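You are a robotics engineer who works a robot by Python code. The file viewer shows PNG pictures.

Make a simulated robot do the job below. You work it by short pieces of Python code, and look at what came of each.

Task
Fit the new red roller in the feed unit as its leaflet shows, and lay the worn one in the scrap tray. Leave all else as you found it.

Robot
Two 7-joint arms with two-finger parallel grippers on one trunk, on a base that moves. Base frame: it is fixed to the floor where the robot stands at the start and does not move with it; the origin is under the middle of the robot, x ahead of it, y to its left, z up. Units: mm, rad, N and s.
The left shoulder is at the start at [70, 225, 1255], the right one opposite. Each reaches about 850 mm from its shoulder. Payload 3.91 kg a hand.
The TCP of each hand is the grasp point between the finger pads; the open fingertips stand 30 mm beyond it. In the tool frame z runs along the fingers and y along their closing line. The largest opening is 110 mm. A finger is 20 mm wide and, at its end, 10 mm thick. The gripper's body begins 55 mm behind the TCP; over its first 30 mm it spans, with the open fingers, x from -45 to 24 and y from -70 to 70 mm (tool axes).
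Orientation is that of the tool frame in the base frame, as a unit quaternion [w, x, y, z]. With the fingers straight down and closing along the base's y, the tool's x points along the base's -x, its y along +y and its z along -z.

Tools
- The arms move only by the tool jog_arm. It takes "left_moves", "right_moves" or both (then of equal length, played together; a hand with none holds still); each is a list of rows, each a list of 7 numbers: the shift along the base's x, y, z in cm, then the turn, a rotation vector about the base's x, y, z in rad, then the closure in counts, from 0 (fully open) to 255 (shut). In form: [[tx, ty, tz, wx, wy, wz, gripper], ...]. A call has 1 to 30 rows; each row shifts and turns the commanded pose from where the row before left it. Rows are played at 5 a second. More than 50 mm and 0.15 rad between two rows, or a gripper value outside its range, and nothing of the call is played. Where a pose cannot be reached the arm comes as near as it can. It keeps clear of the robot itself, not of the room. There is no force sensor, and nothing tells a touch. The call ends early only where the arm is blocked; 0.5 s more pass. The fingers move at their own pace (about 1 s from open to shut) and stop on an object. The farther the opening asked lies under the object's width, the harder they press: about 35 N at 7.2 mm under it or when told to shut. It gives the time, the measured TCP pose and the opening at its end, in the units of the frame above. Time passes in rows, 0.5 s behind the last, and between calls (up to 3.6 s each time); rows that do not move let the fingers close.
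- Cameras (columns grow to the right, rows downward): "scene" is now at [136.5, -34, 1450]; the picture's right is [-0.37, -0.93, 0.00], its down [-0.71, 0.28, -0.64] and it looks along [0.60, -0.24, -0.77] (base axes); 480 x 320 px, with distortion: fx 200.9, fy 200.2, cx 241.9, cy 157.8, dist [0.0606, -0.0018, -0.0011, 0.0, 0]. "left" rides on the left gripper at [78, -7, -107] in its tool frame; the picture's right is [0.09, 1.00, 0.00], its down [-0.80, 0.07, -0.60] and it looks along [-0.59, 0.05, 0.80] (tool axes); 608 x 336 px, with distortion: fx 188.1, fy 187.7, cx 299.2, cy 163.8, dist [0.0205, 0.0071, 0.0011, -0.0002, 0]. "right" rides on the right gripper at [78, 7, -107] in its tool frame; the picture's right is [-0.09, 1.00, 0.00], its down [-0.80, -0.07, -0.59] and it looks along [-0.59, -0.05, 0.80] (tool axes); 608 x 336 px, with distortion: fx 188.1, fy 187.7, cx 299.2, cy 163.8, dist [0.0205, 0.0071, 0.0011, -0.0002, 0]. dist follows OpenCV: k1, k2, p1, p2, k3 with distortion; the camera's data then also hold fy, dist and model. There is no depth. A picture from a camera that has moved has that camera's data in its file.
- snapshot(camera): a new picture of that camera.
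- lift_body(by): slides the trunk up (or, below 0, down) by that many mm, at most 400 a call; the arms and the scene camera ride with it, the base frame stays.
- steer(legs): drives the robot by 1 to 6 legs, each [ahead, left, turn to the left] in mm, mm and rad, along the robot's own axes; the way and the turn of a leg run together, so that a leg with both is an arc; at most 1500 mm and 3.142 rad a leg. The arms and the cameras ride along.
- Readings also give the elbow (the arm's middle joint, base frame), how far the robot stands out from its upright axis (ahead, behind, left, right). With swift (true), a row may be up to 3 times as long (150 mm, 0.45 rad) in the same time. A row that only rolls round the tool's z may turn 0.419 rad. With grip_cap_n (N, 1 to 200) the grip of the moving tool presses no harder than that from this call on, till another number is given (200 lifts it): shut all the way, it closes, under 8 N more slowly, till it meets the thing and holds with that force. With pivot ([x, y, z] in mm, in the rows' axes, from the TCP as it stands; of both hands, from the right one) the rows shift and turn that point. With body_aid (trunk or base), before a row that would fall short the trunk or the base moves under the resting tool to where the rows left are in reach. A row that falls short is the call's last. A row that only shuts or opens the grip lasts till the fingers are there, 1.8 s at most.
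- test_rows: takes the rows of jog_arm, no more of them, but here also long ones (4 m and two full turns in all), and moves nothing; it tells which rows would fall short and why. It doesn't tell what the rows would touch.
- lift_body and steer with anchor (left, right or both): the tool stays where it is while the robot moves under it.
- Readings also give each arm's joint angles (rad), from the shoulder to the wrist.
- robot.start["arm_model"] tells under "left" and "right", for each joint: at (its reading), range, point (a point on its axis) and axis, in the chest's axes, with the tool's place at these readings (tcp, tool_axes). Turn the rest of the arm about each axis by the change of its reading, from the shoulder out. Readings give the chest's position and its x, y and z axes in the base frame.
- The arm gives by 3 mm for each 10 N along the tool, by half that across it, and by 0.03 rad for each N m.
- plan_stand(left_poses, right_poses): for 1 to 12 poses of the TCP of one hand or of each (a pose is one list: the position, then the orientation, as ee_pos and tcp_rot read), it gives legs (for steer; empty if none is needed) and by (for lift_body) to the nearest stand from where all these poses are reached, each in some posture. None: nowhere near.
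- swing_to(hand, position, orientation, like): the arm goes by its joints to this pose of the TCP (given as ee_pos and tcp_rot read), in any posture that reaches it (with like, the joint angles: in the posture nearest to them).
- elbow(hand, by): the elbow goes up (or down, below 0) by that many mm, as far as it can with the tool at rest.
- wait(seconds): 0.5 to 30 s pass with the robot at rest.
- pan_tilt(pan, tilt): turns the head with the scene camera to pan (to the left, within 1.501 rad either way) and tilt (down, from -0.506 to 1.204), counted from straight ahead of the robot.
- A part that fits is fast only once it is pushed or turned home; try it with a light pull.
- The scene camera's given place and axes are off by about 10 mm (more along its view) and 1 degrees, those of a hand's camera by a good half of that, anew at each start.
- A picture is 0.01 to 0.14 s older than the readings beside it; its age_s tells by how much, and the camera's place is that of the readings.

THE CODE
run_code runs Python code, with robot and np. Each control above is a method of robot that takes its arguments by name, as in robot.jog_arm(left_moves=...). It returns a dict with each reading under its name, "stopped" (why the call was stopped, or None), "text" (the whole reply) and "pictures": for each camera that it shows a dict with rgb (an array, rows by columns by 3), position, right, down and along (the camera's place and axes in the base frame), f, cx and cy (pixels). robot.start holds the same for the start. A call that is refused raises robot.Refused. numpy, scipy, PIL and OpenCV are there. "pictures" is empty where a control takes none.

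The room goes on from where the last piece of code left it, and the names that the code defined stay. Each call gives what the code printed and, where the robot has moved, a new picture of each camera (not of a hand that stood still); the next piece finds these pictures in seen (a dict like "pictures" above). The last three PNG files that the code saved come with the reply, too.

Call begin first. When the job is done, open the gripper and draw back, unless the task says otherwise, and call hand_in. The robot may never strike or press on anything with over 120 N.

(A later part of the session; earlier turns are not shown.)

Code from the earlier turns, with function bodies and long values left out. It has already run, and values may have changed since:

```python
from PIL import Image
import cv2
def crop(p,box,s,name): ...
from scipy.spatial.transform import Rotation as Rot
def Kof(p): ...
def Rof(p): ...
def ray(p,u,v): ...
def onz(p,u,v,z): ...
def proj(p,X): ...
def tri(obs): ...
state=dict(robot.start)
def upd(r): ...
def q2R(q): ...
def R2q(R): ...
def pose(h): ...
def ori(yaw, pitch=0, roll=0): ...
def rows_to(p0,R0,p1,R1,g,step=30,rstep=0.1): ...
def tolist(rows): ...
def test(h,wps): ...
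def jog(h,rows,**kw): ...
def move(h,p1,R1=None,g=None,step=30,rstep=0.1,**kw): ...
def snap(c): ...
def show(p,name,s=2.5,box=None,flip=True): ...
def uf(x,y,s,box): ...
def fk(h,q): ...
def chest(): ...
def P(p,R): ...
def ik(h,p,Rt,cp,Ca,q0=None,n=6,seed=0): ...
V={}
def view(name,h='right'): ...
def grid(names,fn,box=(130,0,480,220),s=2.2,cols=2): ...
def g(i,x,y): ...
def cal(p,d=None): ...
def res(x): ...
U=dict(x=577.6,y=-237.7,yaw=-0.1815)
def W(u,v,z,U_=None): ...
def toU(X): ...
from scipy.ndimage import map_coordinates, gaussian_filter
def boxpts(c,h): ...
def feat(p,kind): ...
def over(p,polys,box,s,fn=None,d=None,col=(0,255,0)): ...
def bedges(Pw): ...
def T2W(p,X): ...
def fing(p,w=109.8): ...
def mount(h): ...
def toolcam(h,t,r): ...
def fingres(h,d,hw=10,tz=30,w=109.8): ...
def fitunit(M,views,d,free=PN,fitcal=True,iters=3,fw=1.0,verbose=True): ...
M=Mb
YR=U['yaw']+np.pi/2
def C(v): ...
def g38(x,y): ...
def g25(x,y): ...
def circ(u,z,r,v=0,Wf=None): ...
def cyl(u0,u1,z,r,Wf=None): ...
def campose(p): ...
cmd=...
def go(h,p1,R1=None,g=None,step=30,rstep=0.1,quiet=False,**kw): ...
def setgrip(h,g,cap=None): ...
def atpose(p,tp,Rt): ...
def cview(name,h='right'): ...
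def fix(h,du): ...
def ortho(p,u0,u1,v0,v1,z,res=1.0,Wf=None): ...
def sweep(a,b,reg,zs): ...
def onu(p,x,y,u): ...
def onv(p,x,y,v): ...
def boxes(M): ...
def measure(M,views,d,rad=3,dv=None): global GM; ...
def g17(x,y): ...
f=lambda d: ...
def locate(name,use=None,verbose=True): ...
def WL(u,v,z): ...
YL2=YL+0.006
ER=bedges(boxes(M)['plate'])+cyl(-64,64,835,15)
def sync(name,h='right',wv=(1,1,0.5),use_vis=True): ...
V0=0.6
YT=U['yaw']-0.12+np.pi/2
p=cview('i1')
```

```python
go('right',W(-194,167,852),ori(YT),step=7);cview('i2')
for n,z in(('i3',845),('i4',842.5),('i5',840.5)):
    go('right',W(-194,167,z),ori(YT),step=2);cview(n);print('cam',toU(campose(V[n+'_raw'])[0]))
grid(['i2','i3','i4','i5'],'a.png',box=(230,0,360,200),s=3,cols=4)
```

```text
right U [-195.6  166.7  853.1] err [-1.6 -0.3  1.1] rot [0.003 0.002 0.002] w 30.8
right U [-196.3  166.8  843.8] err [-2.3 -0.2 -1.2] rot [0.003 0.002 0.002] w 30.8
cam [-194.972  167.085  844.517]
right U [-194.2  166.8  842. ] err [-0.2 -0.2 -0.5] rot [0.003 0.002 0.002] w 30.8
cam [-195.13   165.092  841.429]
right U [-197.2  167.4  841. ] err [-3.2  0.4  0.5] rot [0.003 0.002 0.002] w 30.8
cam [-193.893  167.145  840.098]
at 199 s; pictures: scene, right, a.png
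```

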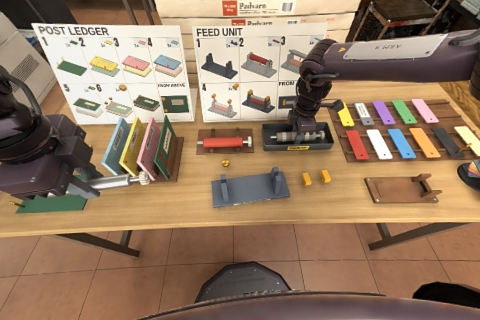

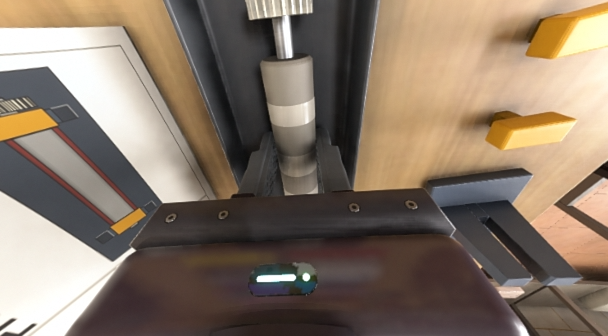

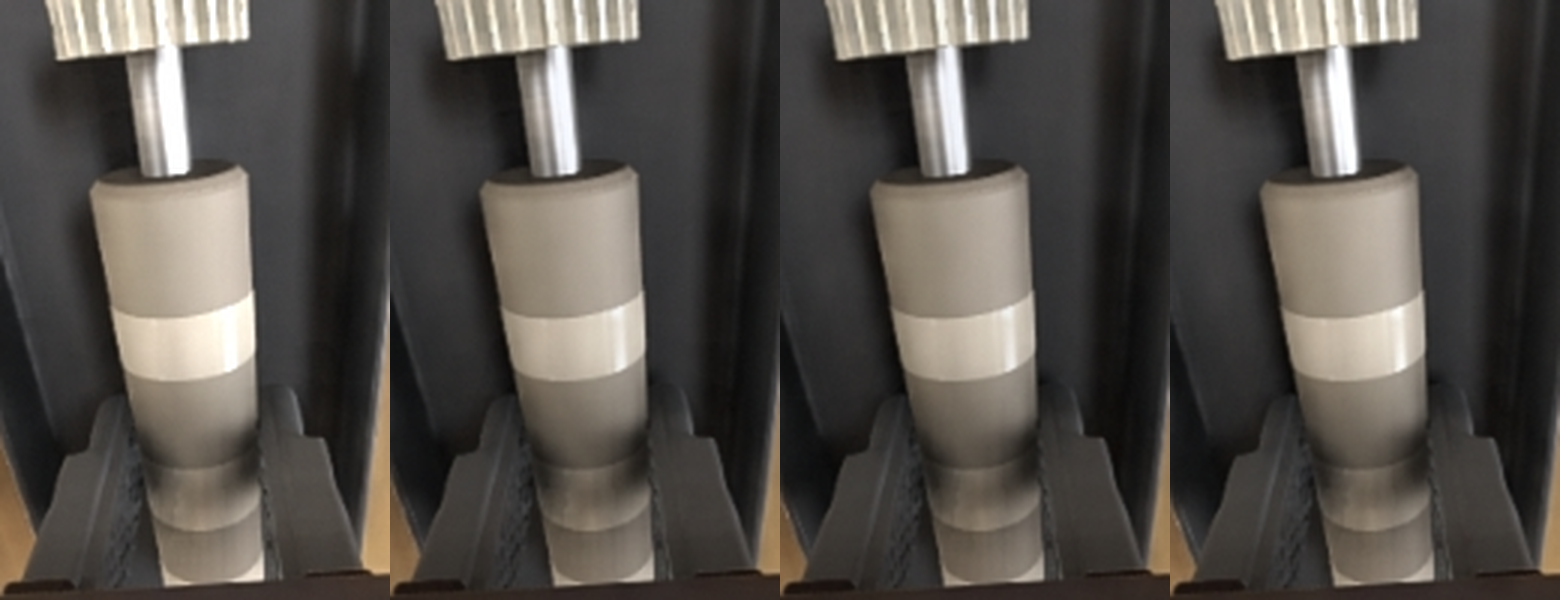

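```python
go('right',W(-194,167,839),ori(YT),step=1);cview('i6');print('cam',toU(campose(V['i6_raw'])[0]))
setgrip('right',150);cview('i7')
go('right',W(-194,167,880),ori(YT),step=8);cview('i8')
go('right',W(-194,160,970),ori(YT),g=125);cview('i9')
grid(['i6','i7','i8','i9'],'a.png',box=(230,0,360,200),s=3,cols=4)
```

```text
right U [-195.5  165.9  837.7] err [-1.5 -1.1 -1.3] rot [0.003 0.002 0.002] w 30.8
cam [-194.155  166.294  838.377]
right width 45.6 U [-195.3  166.4  838.6] cmd [-194.  167.  839.]
right U [-194.5  167.3  879.6] err [-0.5  0.3 -0.4] rot [0.003 0.002 0.002] w 45.6
right U [-195.5  160.7  968.5] err [-1.5  0.7 -1.5] rot [0.003 0.002 0.002] w 56.0
at 203 s; pictures: scene, right, a.png
```

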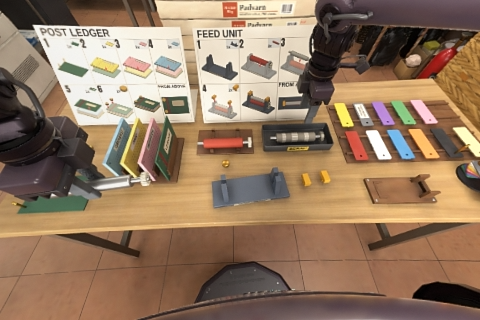

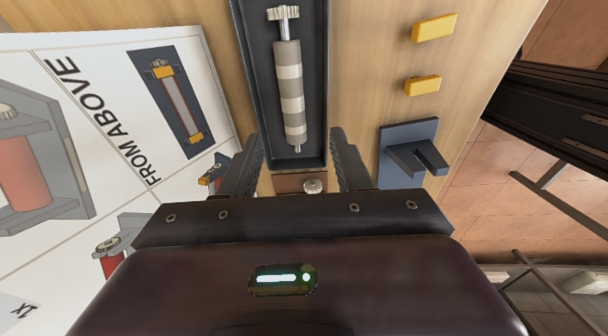

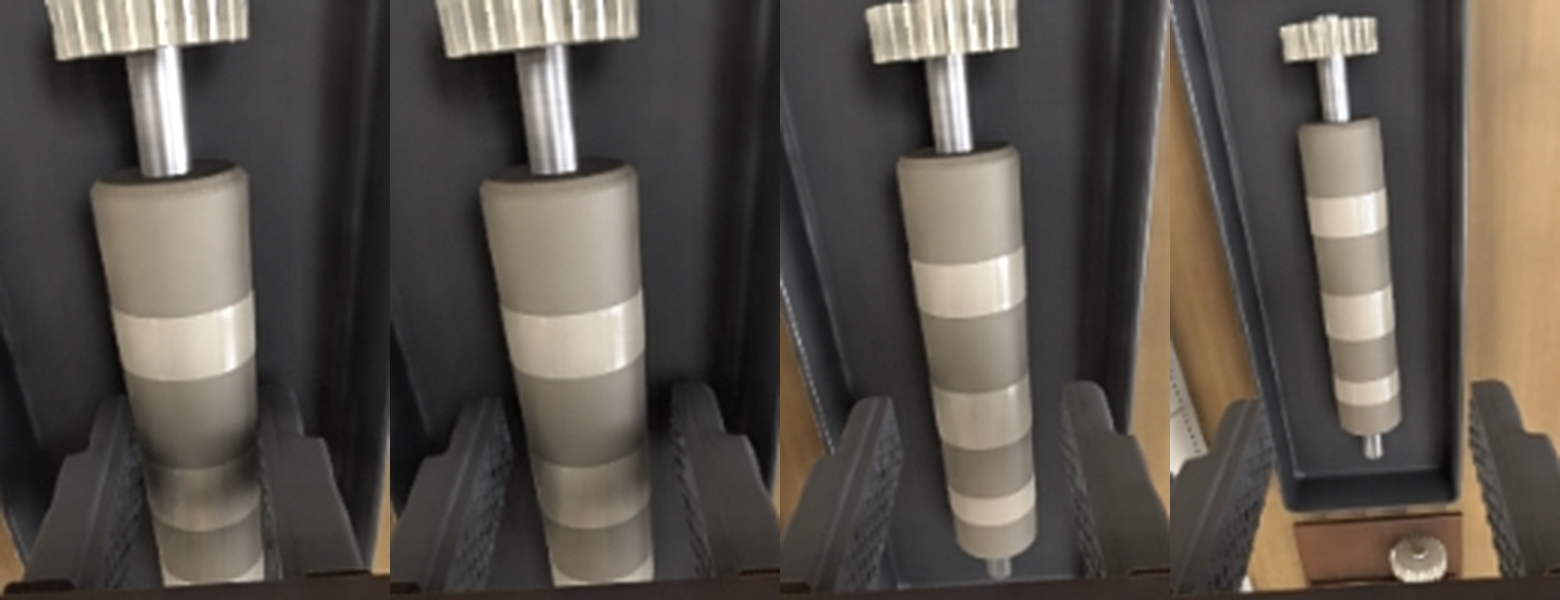

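```python
YN=U['yaw']-0.125+np.pi/2
test('right',[(W(58,175.6,950),ori(YN)),(W(58,175.6,848),ori(YN))])
go('right',W(58,175.6,950),ori(YN));cview('j0')
go('right',W(58,175.6,895),ori(YN),step=15);cview('j1')
print(state['right_joint angles'])
N=dict(x=W(58,175.6,0)[0],y=W(58,175.6,0)[1],yaw=U['yaw']-0.125)
def WN(u,v,z): return W(u,v,z,N)
EN=lambda z:cyl(-59,67,z,16,WN)+cyl(-89,-81,z,17.5,WN)+cyl(-91.5,90,z,4,WN)
a=over(V['j0'],EN(828),(230,0,360,200),5);b=over(V['j1'],EN(828)+fing(V['j1'],state['right_grip_width']),(230,0,360,200),5)
Image.fromarray(np.hstack([a,b])).save('a.png')
```

```text
every row is in reach
right U [ 55.2 174.2 948.6] err [-2.8 -1.4 -1.4] rot [-0.001  0.004 -0.001] w 56.0
right U [ 56.7 174.7 894.2] err [-1.3 -0.9 -0.8] rot [-0.001  0.004 -0.001] w 56.0
[1.74, -0.082, -2.103, 1.0, -1.189, 0.433, 1.203]
at 208 s; pictures: scene, right, a.png
```

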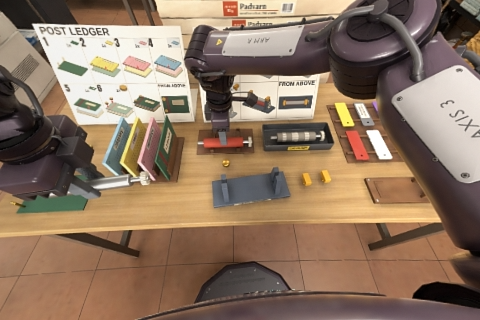

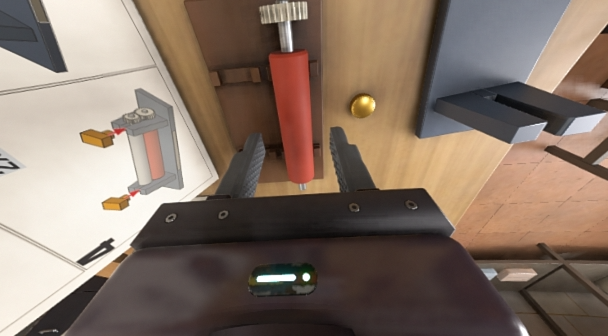

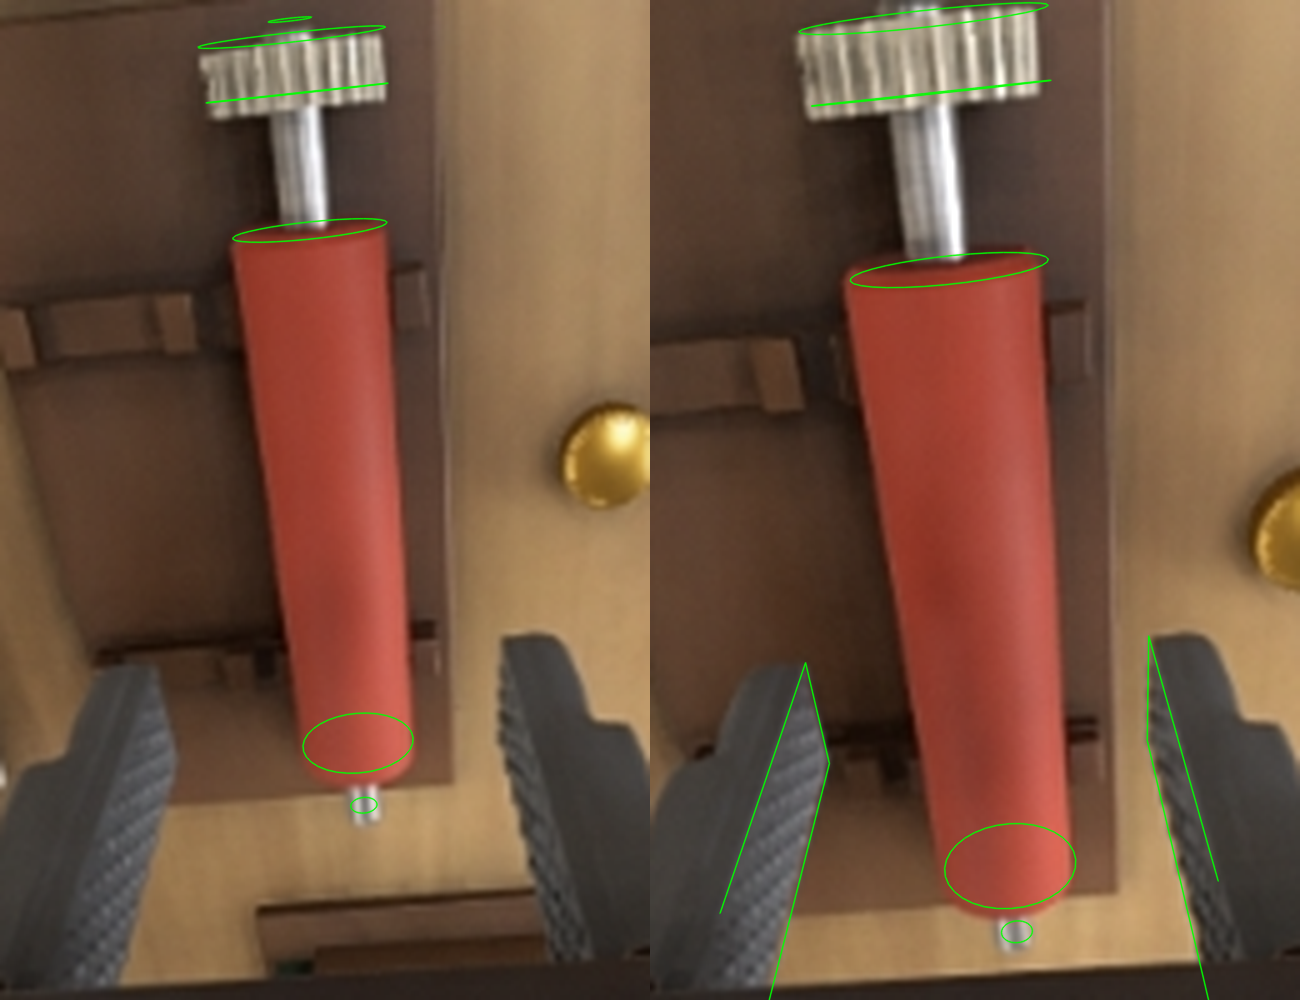

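```python
go('right',W(59.3,176.9,865),ori(YN),step=10)
go('right',W(59.3,176.9,849),ori(YN),step=5);cview('j2')
def pair(names,fn,box=(230,0,360,200),s=5,lines=()):
    ims=[]
    for n in names:
        im=np.array(Image.fromarray(V[n]['rgb']).crop(box).resize((int((box[2]-box[0])*s),int((box[3]-box[1])*s)),Image.LANCZOS))
        for l in lines: cv2.polylines(im,[((np.array(l)-box[:2])*s).astype(np.int32)],False,(0,255,0),1)
        ims.append(im)
    Image.fromarray(np.hstack(ims)).save(fn)
LN=[[(230,17),(360,17)],[(230,58.5),(360,58.5)],[(260.2,63),(284.5,195)],[(312.5,57),(317.5,195)]]
pair(['i1','j2'],'a.png',lines=LN)
```

```text
right U [ 59.  175.9 862.8] err [-0.3 -1.  -2.2] rot [-0.001  0.004 -0.001] w 56.0
right U [ 57.6 176.3 847.6] err [-1.7 -0.6 -1.4] rot [-0.001  0.004 -0.001] w 56.0
at 210 s; pictures: scene, right, a.png
```

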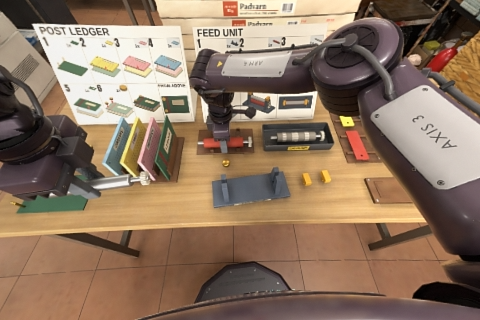

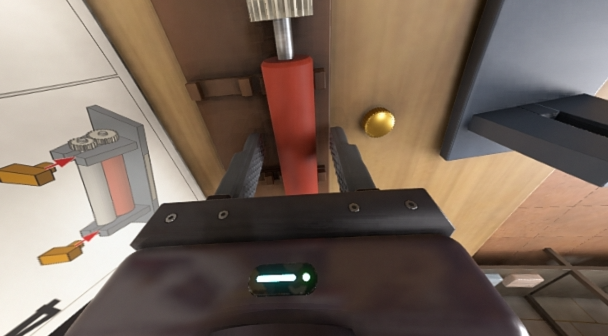

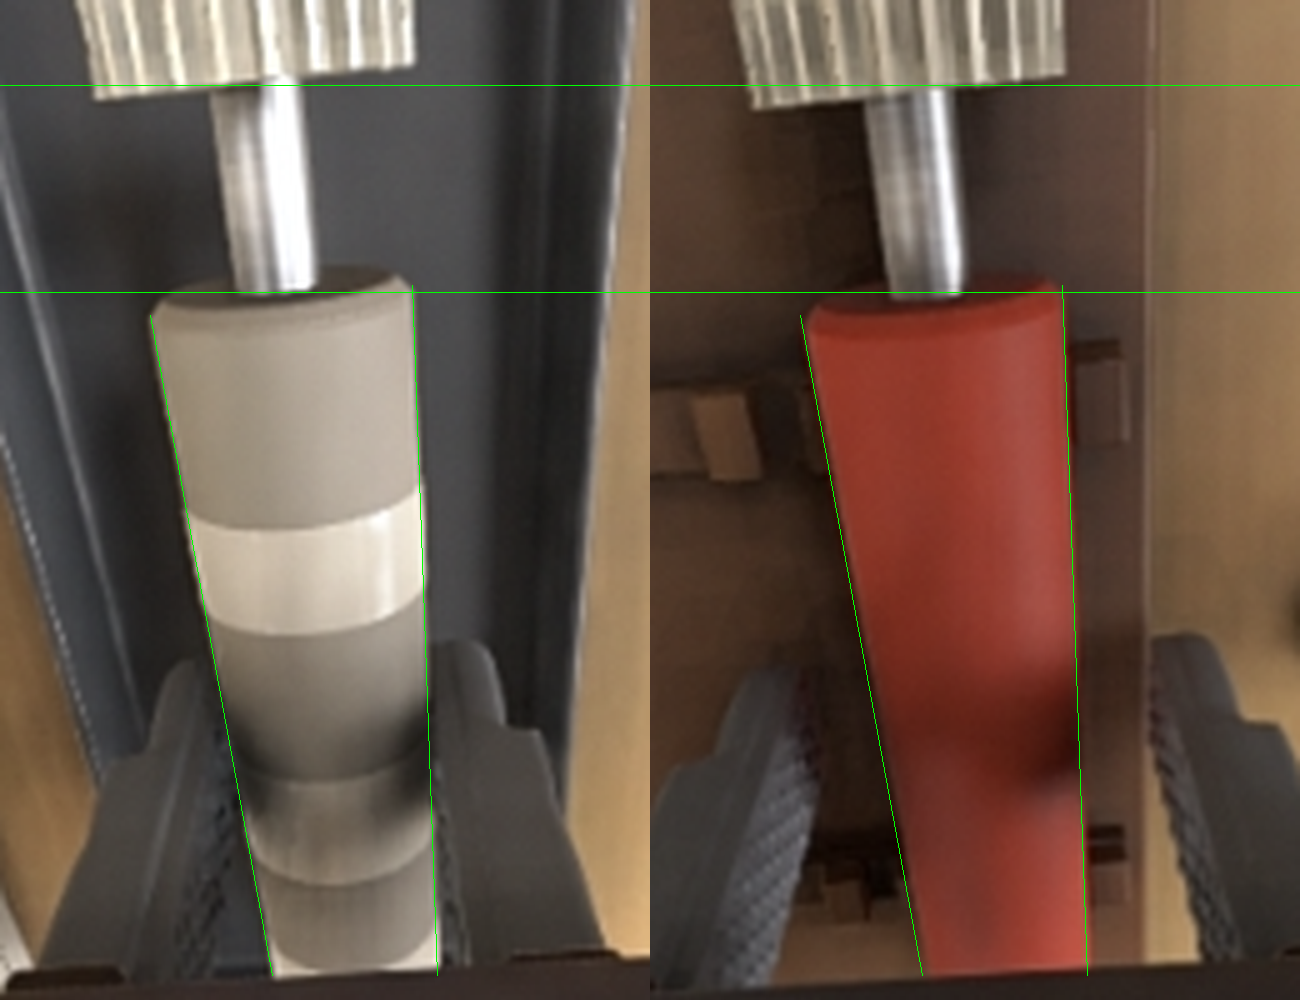

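```python
go('right',W(60.0,176.8,846.6),ori(YN),step=2);cview('j3')
setgrip('right',255,cap=200);cview('j4')
go('right',W(60.0,176.8,865),ori(YN),step=3)
go('right',W(60.0,176.8,960),ori(YN),step=15);cview('j5')
pair(['i1','j4','j5'],'a.png',lines=LN,s=4)
```

```text
right U [ 58.2 175.3 846.7] err [-1.8 -1.5  0.1] rot [-0.001  0.004 -0.001] w 56.0
right width 31.0 U [ 58.2 175.2 846.9] cmd [ 60.  176.8 846.6]
right U [ 58.8 175.9 864.3] err [-1.2 -0.9 -0.7] rot [ 0.     0.003 -0.001] w 30.7
right U [ 58.8 177.7 960.8] err [-1.2  0.9  0.8] rot [ 0.     0.003 -0.001] w 30.7
at 216 s; pictures: scene, right, a.png
```

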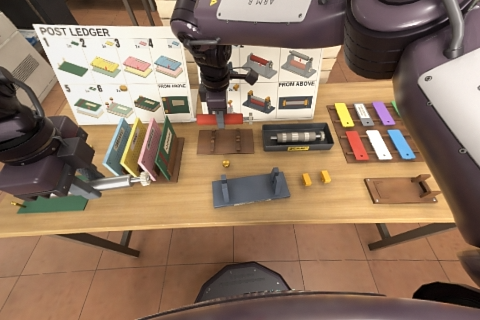

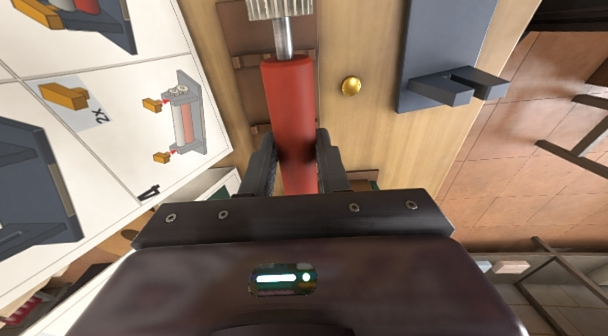

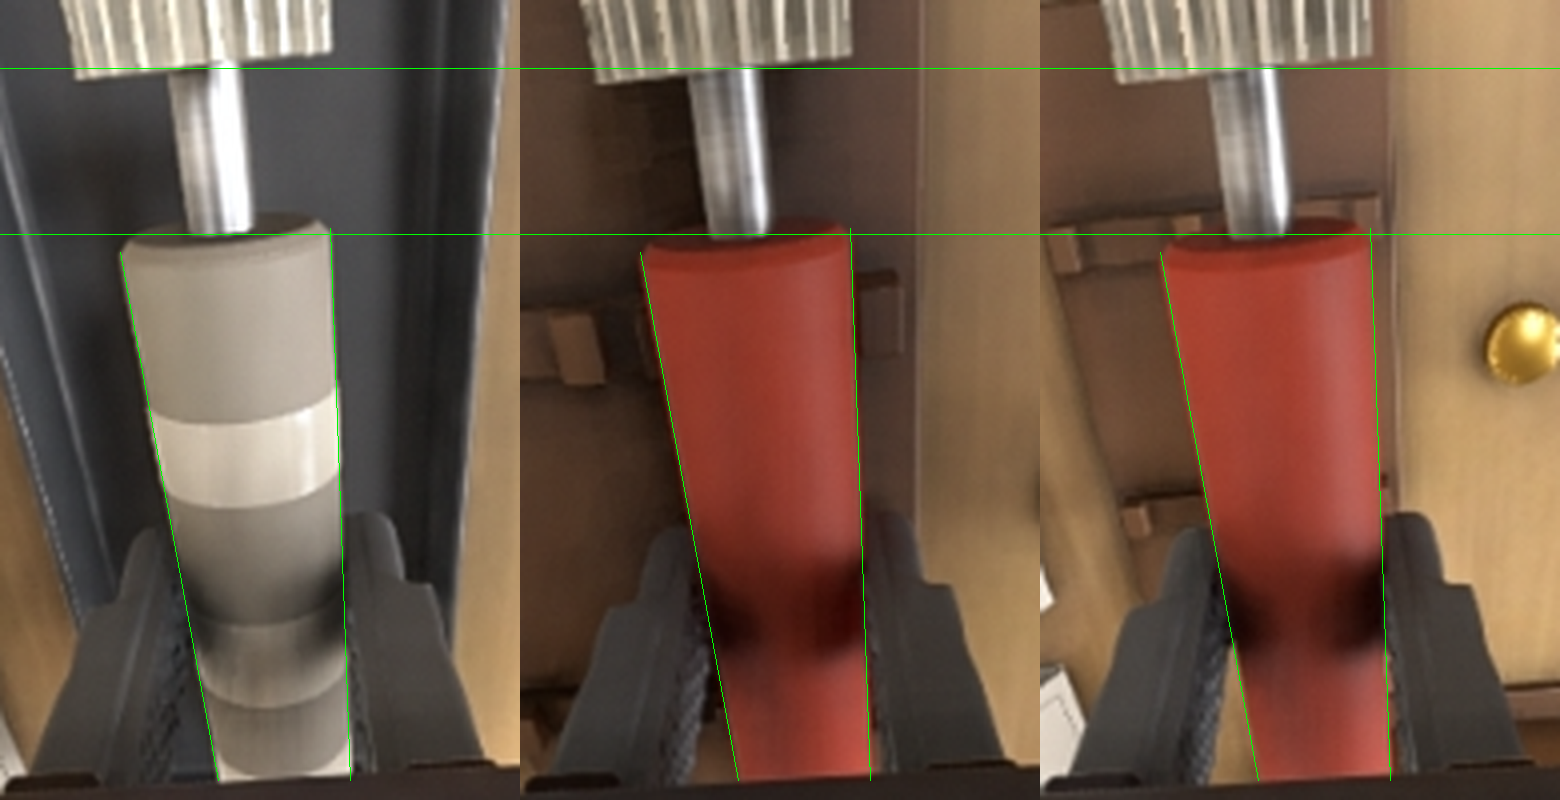

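```python
def shift(a,b,box,rad=8):
    A=V[a]['rgb'].astype(np.float32).mean(2);B=V[b]['rgb'].astype(np.float32).mean(2)
    gm=lambda I:np.hypot(cv2.Sobel(gaussian_filter(I,.7),cv2.CV_32F,1,0),cv2.Sobel(gaussian_filter(I,.7),cv2.CV_32F,0,1))**.7
    A,B=gm(A),gm(B);x0,y0,x1,y1=box;k=4
    T=cv2.resize(A[y0:y1,x0:x1],None,fx=k,fy=k,interpolation=cv2.INTER_CUBIC);I=cv2.resize(B[y0-rad:y1+rad,x0-rad:x1+rad],None,fx=k,fy=k,interpolation=cv2.INTER_CUBIC)
    r=cv2.matchTemplate(I,T,cv2.TM_CCOEFF_NORMED);_,m,_,l=cv2.minMaxLoc(r);return l[0]/k-rad,l[1]/k-rad,round(m,2)
go('right',W(-4.3,V0,960),ori(YR),step=20);cview('k0');du=locate('k0')
go('right',W(-4.3,V0,930),ori(YR),step=10);cview('k1');du=locate('k1')
fix('right',du*[0,1,.5])
go('right',W(-4.3,0.4,915),ori(YR),step=5);cview('k2');du=locate('k2')
print(shift('h10','k2',(293,20,328,52)),shift('h10','k2',(243,24,270,56)))
pair(['h10','k2'],'a.png',s=5)
```

```text
right U [ -6.1  -1.2 959.5] err [-1.8 -1.8 -0.5] rot [ 0.003 -0.    -0.004] w 30.7
k0 vision says TCP at U [ -4.33  -0.94 959.71] delta [-0.03 -1.54 -0.29] rot [ 0.   0.3 -2.3] 16 rms 0.22
right U [ -5.4  -0.2 929.5] err [-1.1 -0.8 -0.5] rot [ 0.003 -0.    -0.004] w 30.7
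k1 vision says TCP at U [ -4.07  -0.92 929.42] delta [ 0.23 -1.52 -0.58] rot [ 0.1  0.2 -1.1] 22 rms 0.15
right U [ -6.5   1.  915.7] err [-2.2  0.6  0.7] rot [-0.001  0.002 -0.004] w 30.7
k2 vision says TCP at U [ -4.71   0.7  915.04] delta [-0.41  0.3   0.04] rot [-0.2  0.  -1.8] 22 rms 0.22
(0.5, 3.0, 0.87) (1.25, 2.75, 0.85)
at 220 s; pictures: scene, right, a.png
```

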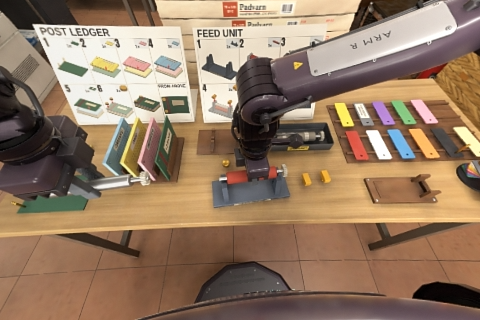

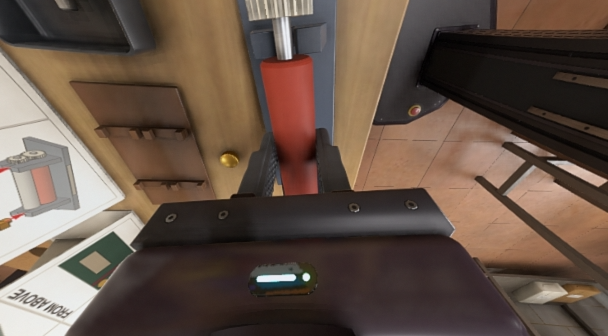

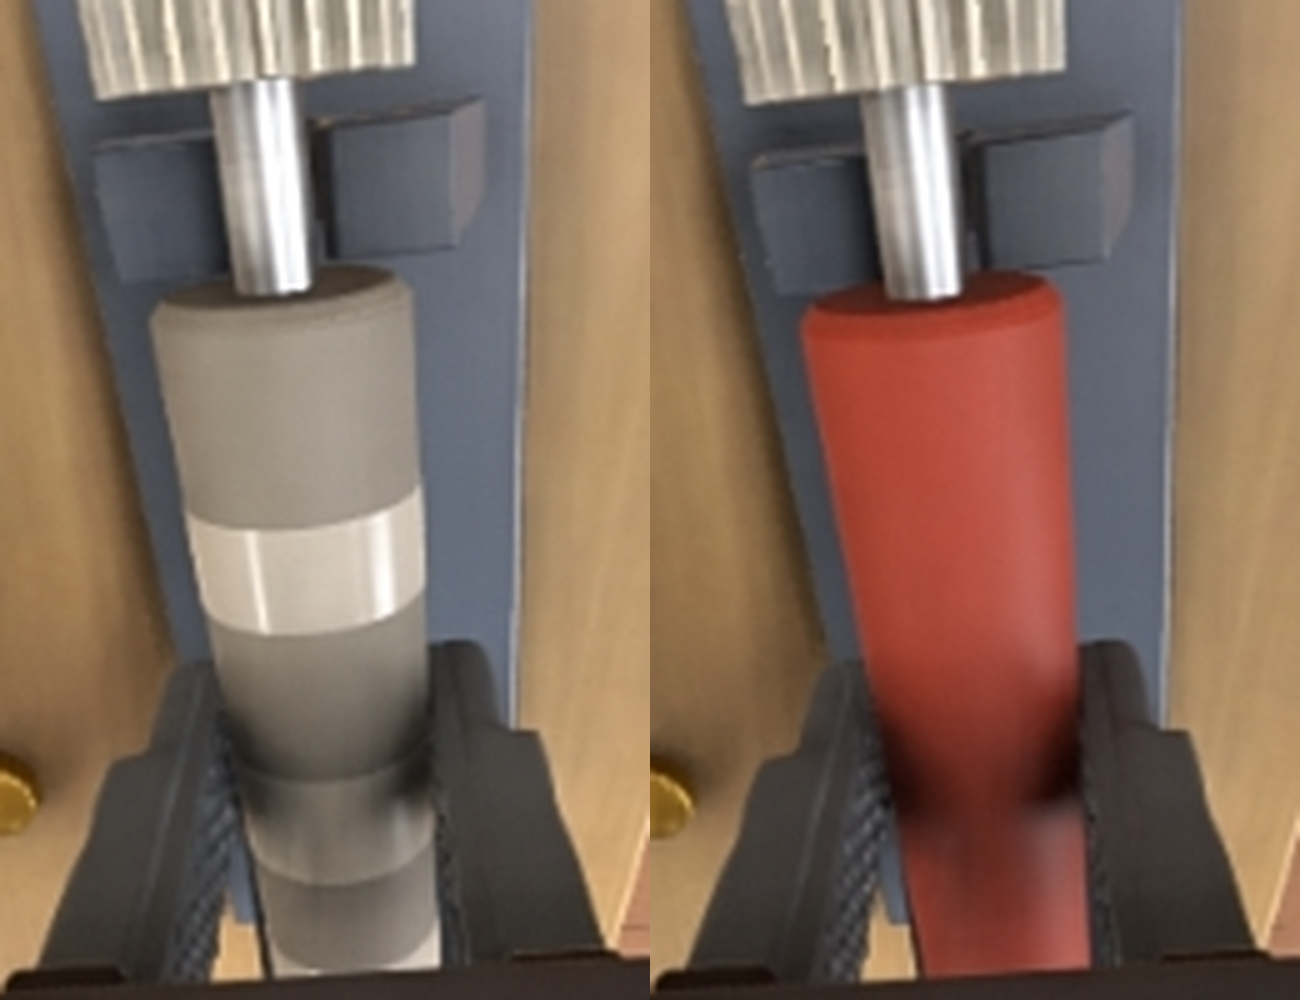

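```python
fix('right',np.array([-1.0,0.2,0]))
go('right',W(-4.3,0.4,905),ori(YR),step=2);cview('k3');du=locate('k3');print(shift('h9','k3',(293,20,328,52)),shift('h9','k3',(243,24,270,56)))
go('right',W(-4.3,0.4,895),ori(YR),step=1.5);cview('k4');du=locate('k4');print(shift('h8','k4',(293,20,328,52)),shift('h8','k4',(243,24,270,56)))
pair(['h9','k3','h8','k4'],'a.png',s=3,lines=LN)
```

```text
right U [ -4.2   1.6 903.5] err [ 0.1  1.2 -1.5] rot [ 0.002  0.004 -0.004] w 30.7
k3 vision says TCP at U [ -4.01   1.15 904.36] delta [ 0.29  0.75 -0.64] rot [ 0.1 -0.1 -1.3] 22 rms 0.20
(1.75, -0.5, 0.89) (1.25, -0.25, 0.89)
right U [ -2.7   0.2 896.3] err [ 1.6 -0.2  1.3] rot [ 0.002  0.004 -0.001] w 30.7
k4 vision says TCP at U [ -4.34   0.37 895.71] delta [-0.04 -0.03  0.71] rot [-0.2  0.   0.1] 20 rms 0.16
(0.0, -0.25, 0.95) (0.25, -0.5, 0.94)
at 223 s; pictures: scene, right, a.png
```

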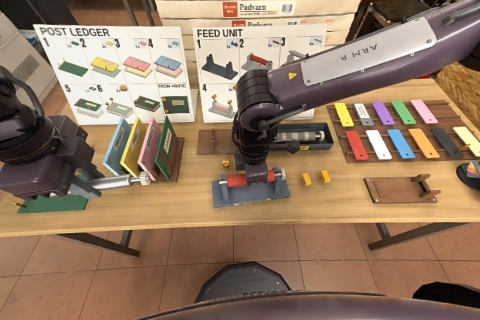

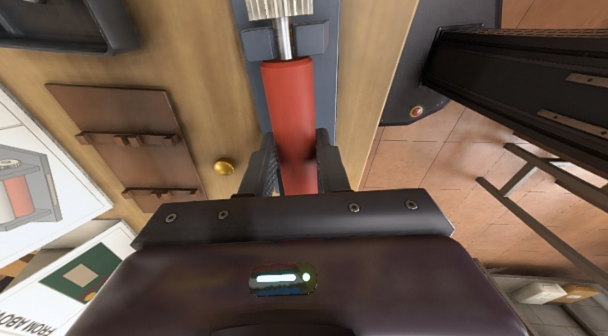

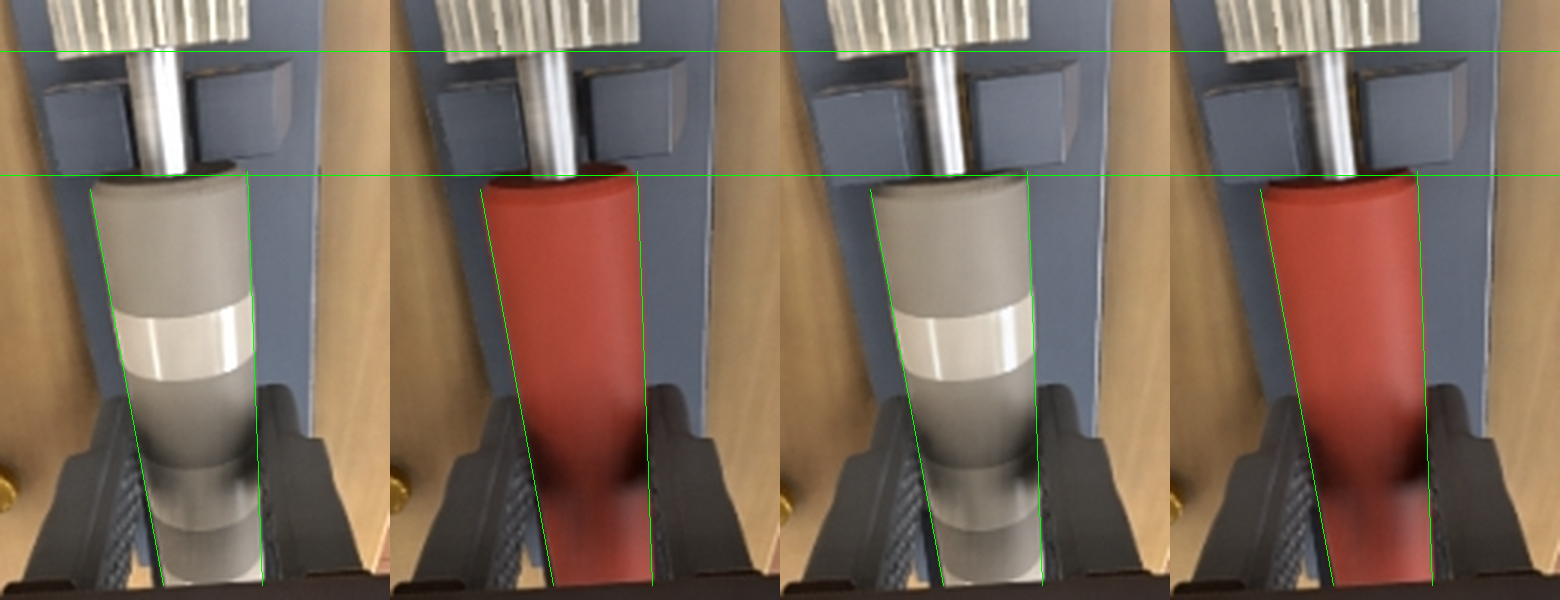

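```python
for n,ref,z in(('k5','h7',880),('k6','h6',868),('k7','h5',860),('k8','h4',855),('k9','h4',853)):
    go('right',W(-4.8,0.3,z),ori(YR),step=2);cview(n);du=locate(n);print(shift(ref,n,(295,22,334,62)),'roller',shift('k4',n,(255,9,318,24)))
pair(['h4','k7','k8','k9'],'a.png',s=3,lines=LN)
```

```text
right U [ -6.8   0.  880.8] err [-2.  -0.3  0.8] rot [ 0.002  0.004 -0.001] w 30.7
k5 vision says TCP at U [ -4.85   0.46 880.68] delta [-0.05  0.16  0.68] rot [-0.2  0.  -0.6] 19 rms 0.19
(0.25, 2.0, 0.93) roller (0.0, -0.25, 0.95)
right U [ -5.8   0.2 867.3] err [-1.  -0.1 -0.7] rot [ 0.     0.003 -0.001] w 30.7
k6 vision says TCP at U [ -4.84   0.53 868.88] delta [-0.04  0.23  0.88] rot [-0.2 -0.  -0.5] 17 rms 0.19
(0.0, 1.0, 0.92) roller (0.0, 0.0, 0.92)
right U [ -6.1   0.8 859.4] err [-1.3  0.5 -0.6] rot [ 0.001  0.006 -0.001] w 30.7
k7 vision says TCP at U [ -4.88   0.48 860.41] delta [-0.08  0.18  0.41] rot [-0.3  0.  -0.6] 17 rms 0.18
(0.5, 3.75, 0.89) roller (0.0, 0.0, 0.91)
right U [ -6.8   1.2 855.3] err [-2.   0.9  0.3] rot [ 0.     0.003 -0.001] w 30.7
k8 vision says TCP at U [ -4.84   0.56 855.76] delta [-0.04  0.26  0.76] rot [-0.3  0.  -0.6] 15 rms 0.17
(2.75, 4.25, 0.91) roller (0.0, 0.0, 0.93)
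right U [ -6.3   0.2 853.8] err [-1.5 -0.1  0.8] rot [ 0.003  0.005 -0.001] w 30.7
k9 vision says TCP at U [ -4.82   0.6  853.95] delta [-0.02  0.3   0.95] rot [-0.2 -0.  -0.1] 15 rms 0.14
(2.25, 5.0, 0.94) roller (0.0, 0.0, 0.92)
at 229 s; pictures: scene, right, a.png
```

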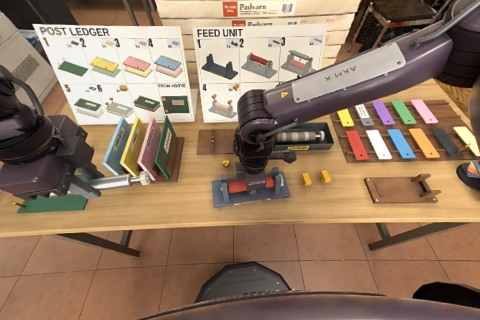

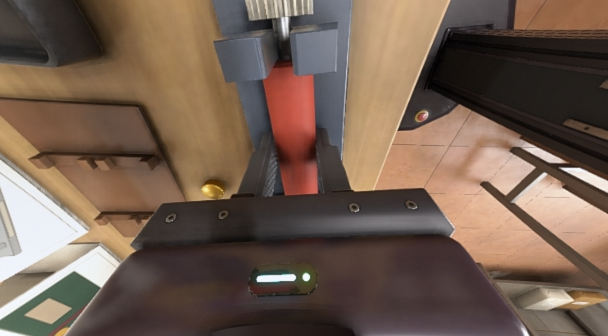

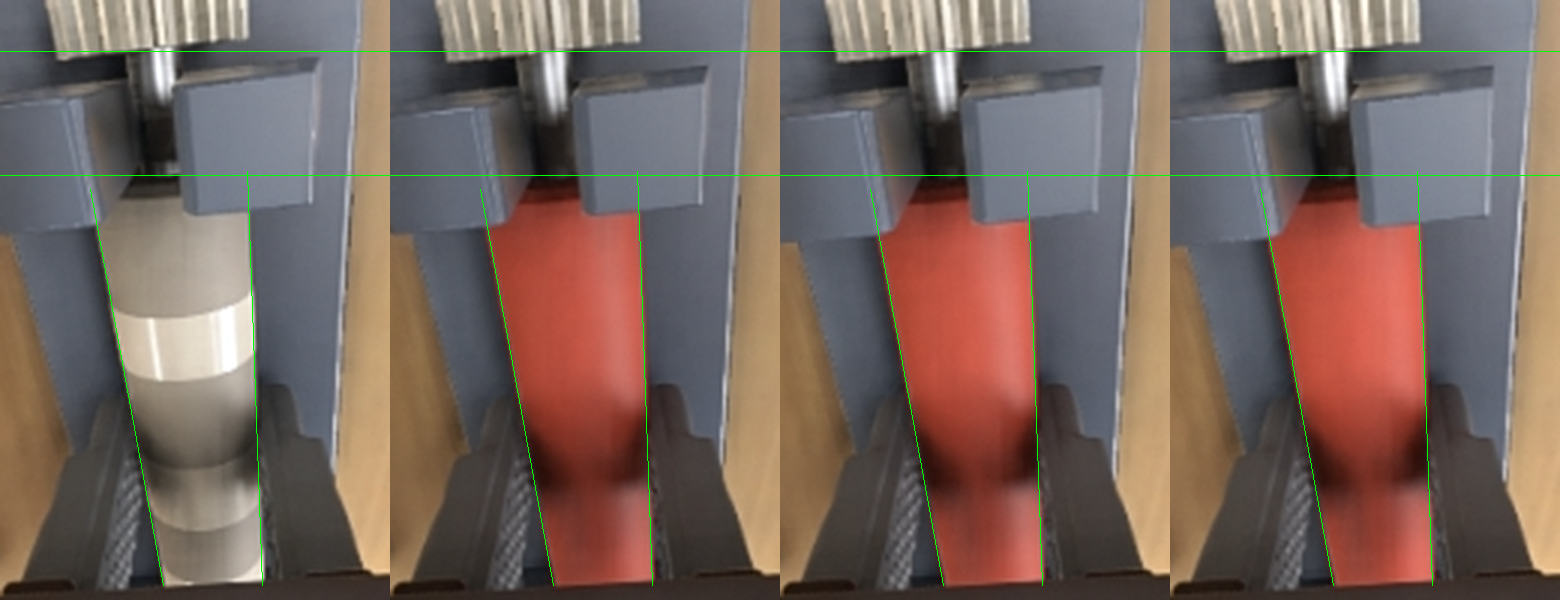

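```python
go('right',W(-3.9,0.2,853),ori(YR),step=1)
go('right',W(-3.9,0.2,850.5),ori(YR),step=1);cview('k10');locate('k10');print(shift('h4','k10',(295,22,334,62)),'roller',shift('k4','k10',(255,9,318,24)))
go('right',W(-3.9,0.2,853.5),ori(YR),step=1.5)
setgrip('right',110);cview('k11')
go('right',W(-3.9,0.2,900),ori(YR),step=10);cview('k12');locate('k12')
pair(['h3','k11','h1','k12'],'a.png',s=3,lines=LN)
```

```text
right U [ -6.3   0.2 853.8] err [-2.4  0.   0.8] rot [ 0.003  0.005 -0.001] w 30.7
right U [ -6.3   0.2 853.7] err [-2.4  0.   3.2] rot [ 0.003  0.003 -0.001] w 30.7
k10 vision says TCP at U [ -3.87   0.55 853.24] delta [0.03 0.35 2.74] rot [-0.4 -0.   0.1] 15 rms 0.14
(2.5, 5.0, 0.93) roller (0.0, 0.0, 0.92)
right U [ -6.3   0.2 853.8] err [-2.4  0.   0.3] rot [ 0.003  0.005 -0.001] w 30.7
right width 63.2 U [ -4.3   0.6 853.4] cmd [ -3.9   0.2 853.5]
right U [ -4.    1.6 899.2] err [-0.1  1.4 -0.8] rot [ 0.002  0.007 -0.004] w 63.2
k12 vision says TCP at U [ -3.99   0.44 899.43] delta [-0.09  0.24 -0.57] rot [ 0.1  0.  -0.2] 32 rms 0.16
at 234 s; pictures: scene, right, a.png
```

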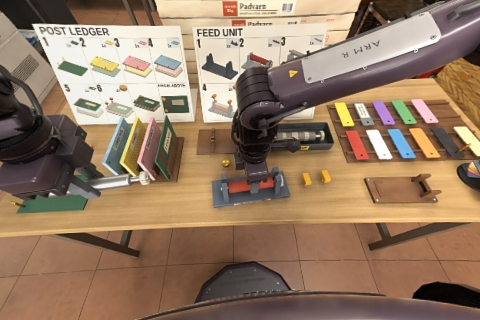

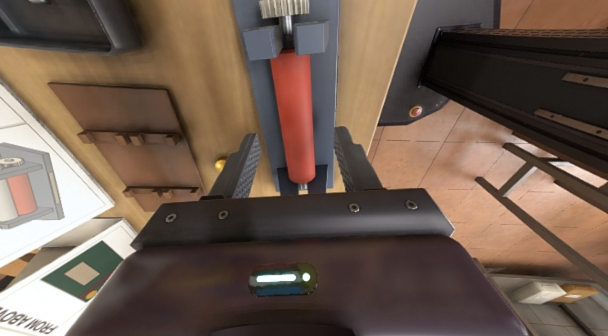

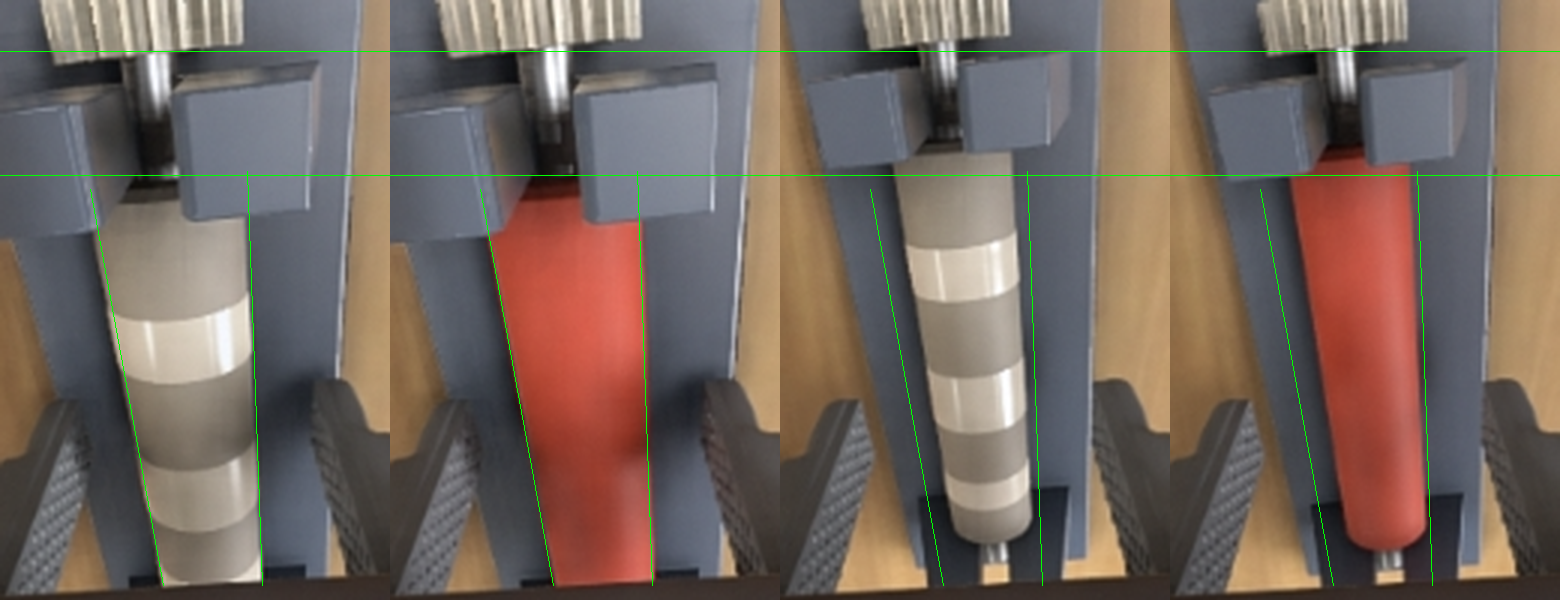

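```python
go('right',W(-4,0,960),ori(YR),step=20)
go('right',W(-200,0,960),ori(YR),g=0)
go('right',W(-200,0,900),ori(YR,0.6),step=15);view('m0')
go('left',W(-5,0,1040),ori(YL2),step=25);cview('n0','left');locate('n0')
go('left',W(-5,0,960),ori(YL2),step=15);cview('n1','left');du=locate('n1')
fix('left',du*[0,1,.5])
go('left',W(-5,0.2,935),ori(YL2),step=8);cview('n2','left');du=locate('n2');locate('g9')
print(shift('g9','n2',(255,2,280,32) if False else (256,9,280,32)),shift('g9','n2',(308,9,336,38)),'roller',shift('g9','n2',(270,30,320,50)))
pair(['g9','n2'],'a.png',s=5)
view('m1');crop(V['m1'],(250,90,350,200),8,'b.png')
```

```text
right U [ -4.8   0.2 958.9] err [-0.8  0.2 -1.1] rot [ 0.002  0.004 -0.002] w 63.2
right U [-200.5    2.9  959. ] err [-0.5  2.9 -1. ] rot [0.002 0.001 0.   ] w 109.6
right U [-199.1    0.4  899.3] err [ 0.9  0.4 -0.7] rot [0.004 0.    0.004] w 109.6
left U [  -3.4    0.3 1038.5] err [ 1.6  0.3 -1.5] rot [ 0.     0.003 -0.003] w 23.1
n0 vision says TCP at U [  -4.99    1.51 1039.31] delta [ 0.01  1.51 -0.69] rot [-0.1 -0.3  0. ] 26 rms 0.18
left U [ -4.3  -0.3 960.1] err [ 0.7 -0.3  0.1] rot [ 0.     0.003 -0.003] w 23.1
n1 vision says TCP at U [ -4.99  -0.13 958.83] delta [ 0.01 -0.13 -1.17] rot [-0.2  0.  -0.6] 22 rms 0.14
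left U [ -4.5   0.9 933.9] err [ 0.5  0.7 -1.1] rot [ 0.     0.003 -0.003] w 23.1
n2 vision says TCP at U [ -5.02   0.47 934.38] delta [-0.02  0.27 -0.62] rot [-0.2 -0.  -0.6] 21 rms 0.16
g9 vision says TCP at U [ -4.96   1.45 933.71] delta [ 0.04  1.45 -1.29] rot [-0.1 -0.2 -0.1] 20 rms 0.13
(1.25, -2.25, 0.88) (1.0, -1.25, 0.82) roller (0.0, -0.25, 0.92)
at 246 s; pictures: scene, right, left, a.png, b.png
```

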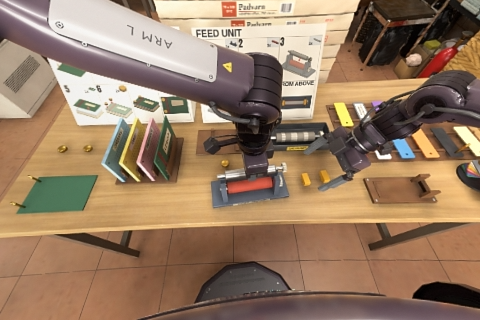

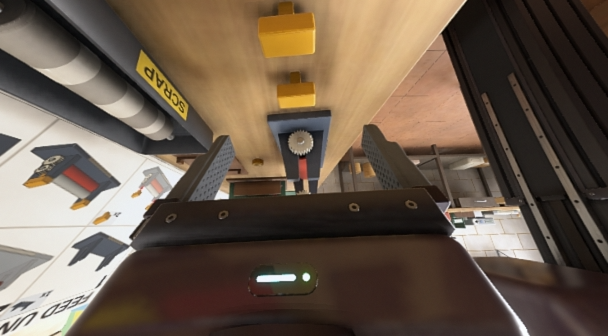

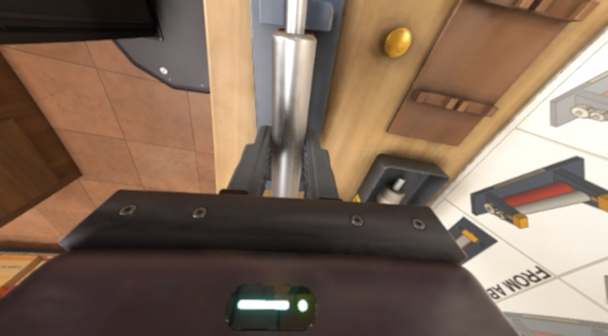

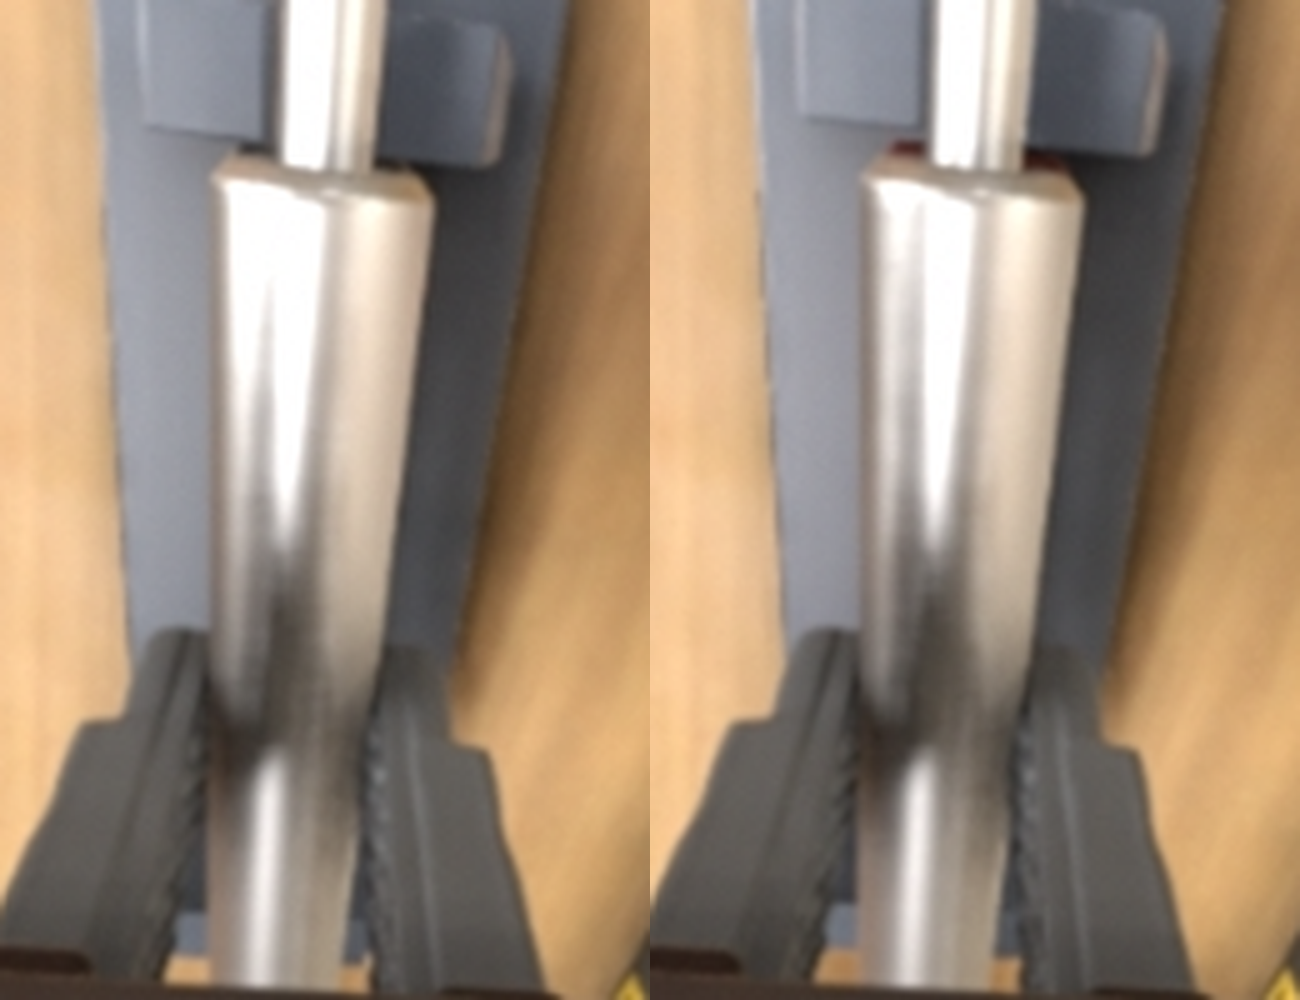

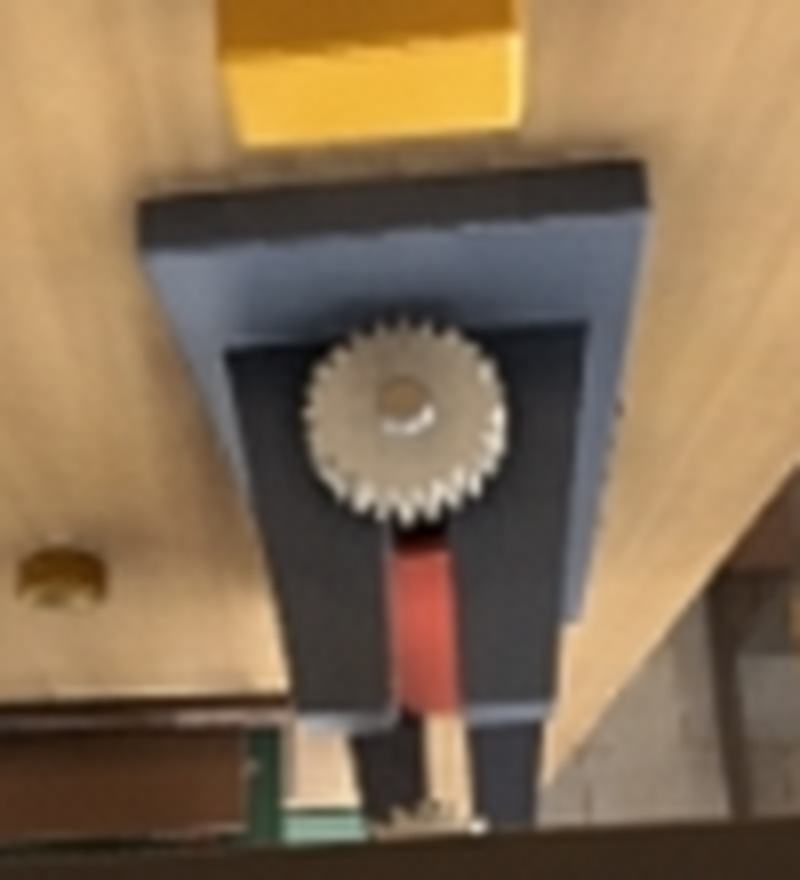

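```python
go('left',W(-4.6,0.1,915),ori(YL2),step=4);cview('n3','left');du=locate('n3');locate('g8')
print(shift('g8','n3',(252,9,280,32)),shift('g8','n3',(308,9,338,38)))
view('m2')
pair(['g8','n3'],'a.png',s=5,box=(230,0,360,100));crop(V['m2'],(250,120,350,200),8,'b.png')
```

```text
left U [ -4.7   1.9 913.9] err [-0.1  1.8 -1.1] rot [ 0.     0.003 -0.003] w 23.1
n3 vision says TCP at U [ -4.62   0.66 914.53] delta [-0.02  0.56 -0.47] rot [-0.2 -0.  -0.4] 19 rms 0.17
g8 vision says TCP at U [ -5.     1.49 914.69] delta [-0.    1.49 -0.31] rot [-0.1 -0.1 -0.1] 20 rms 0.17
(1.25, -2.5, 0.93) (1.25, -1.75, 0.85)
at 247 s; pictures: scene, left, a.png, b.png
```

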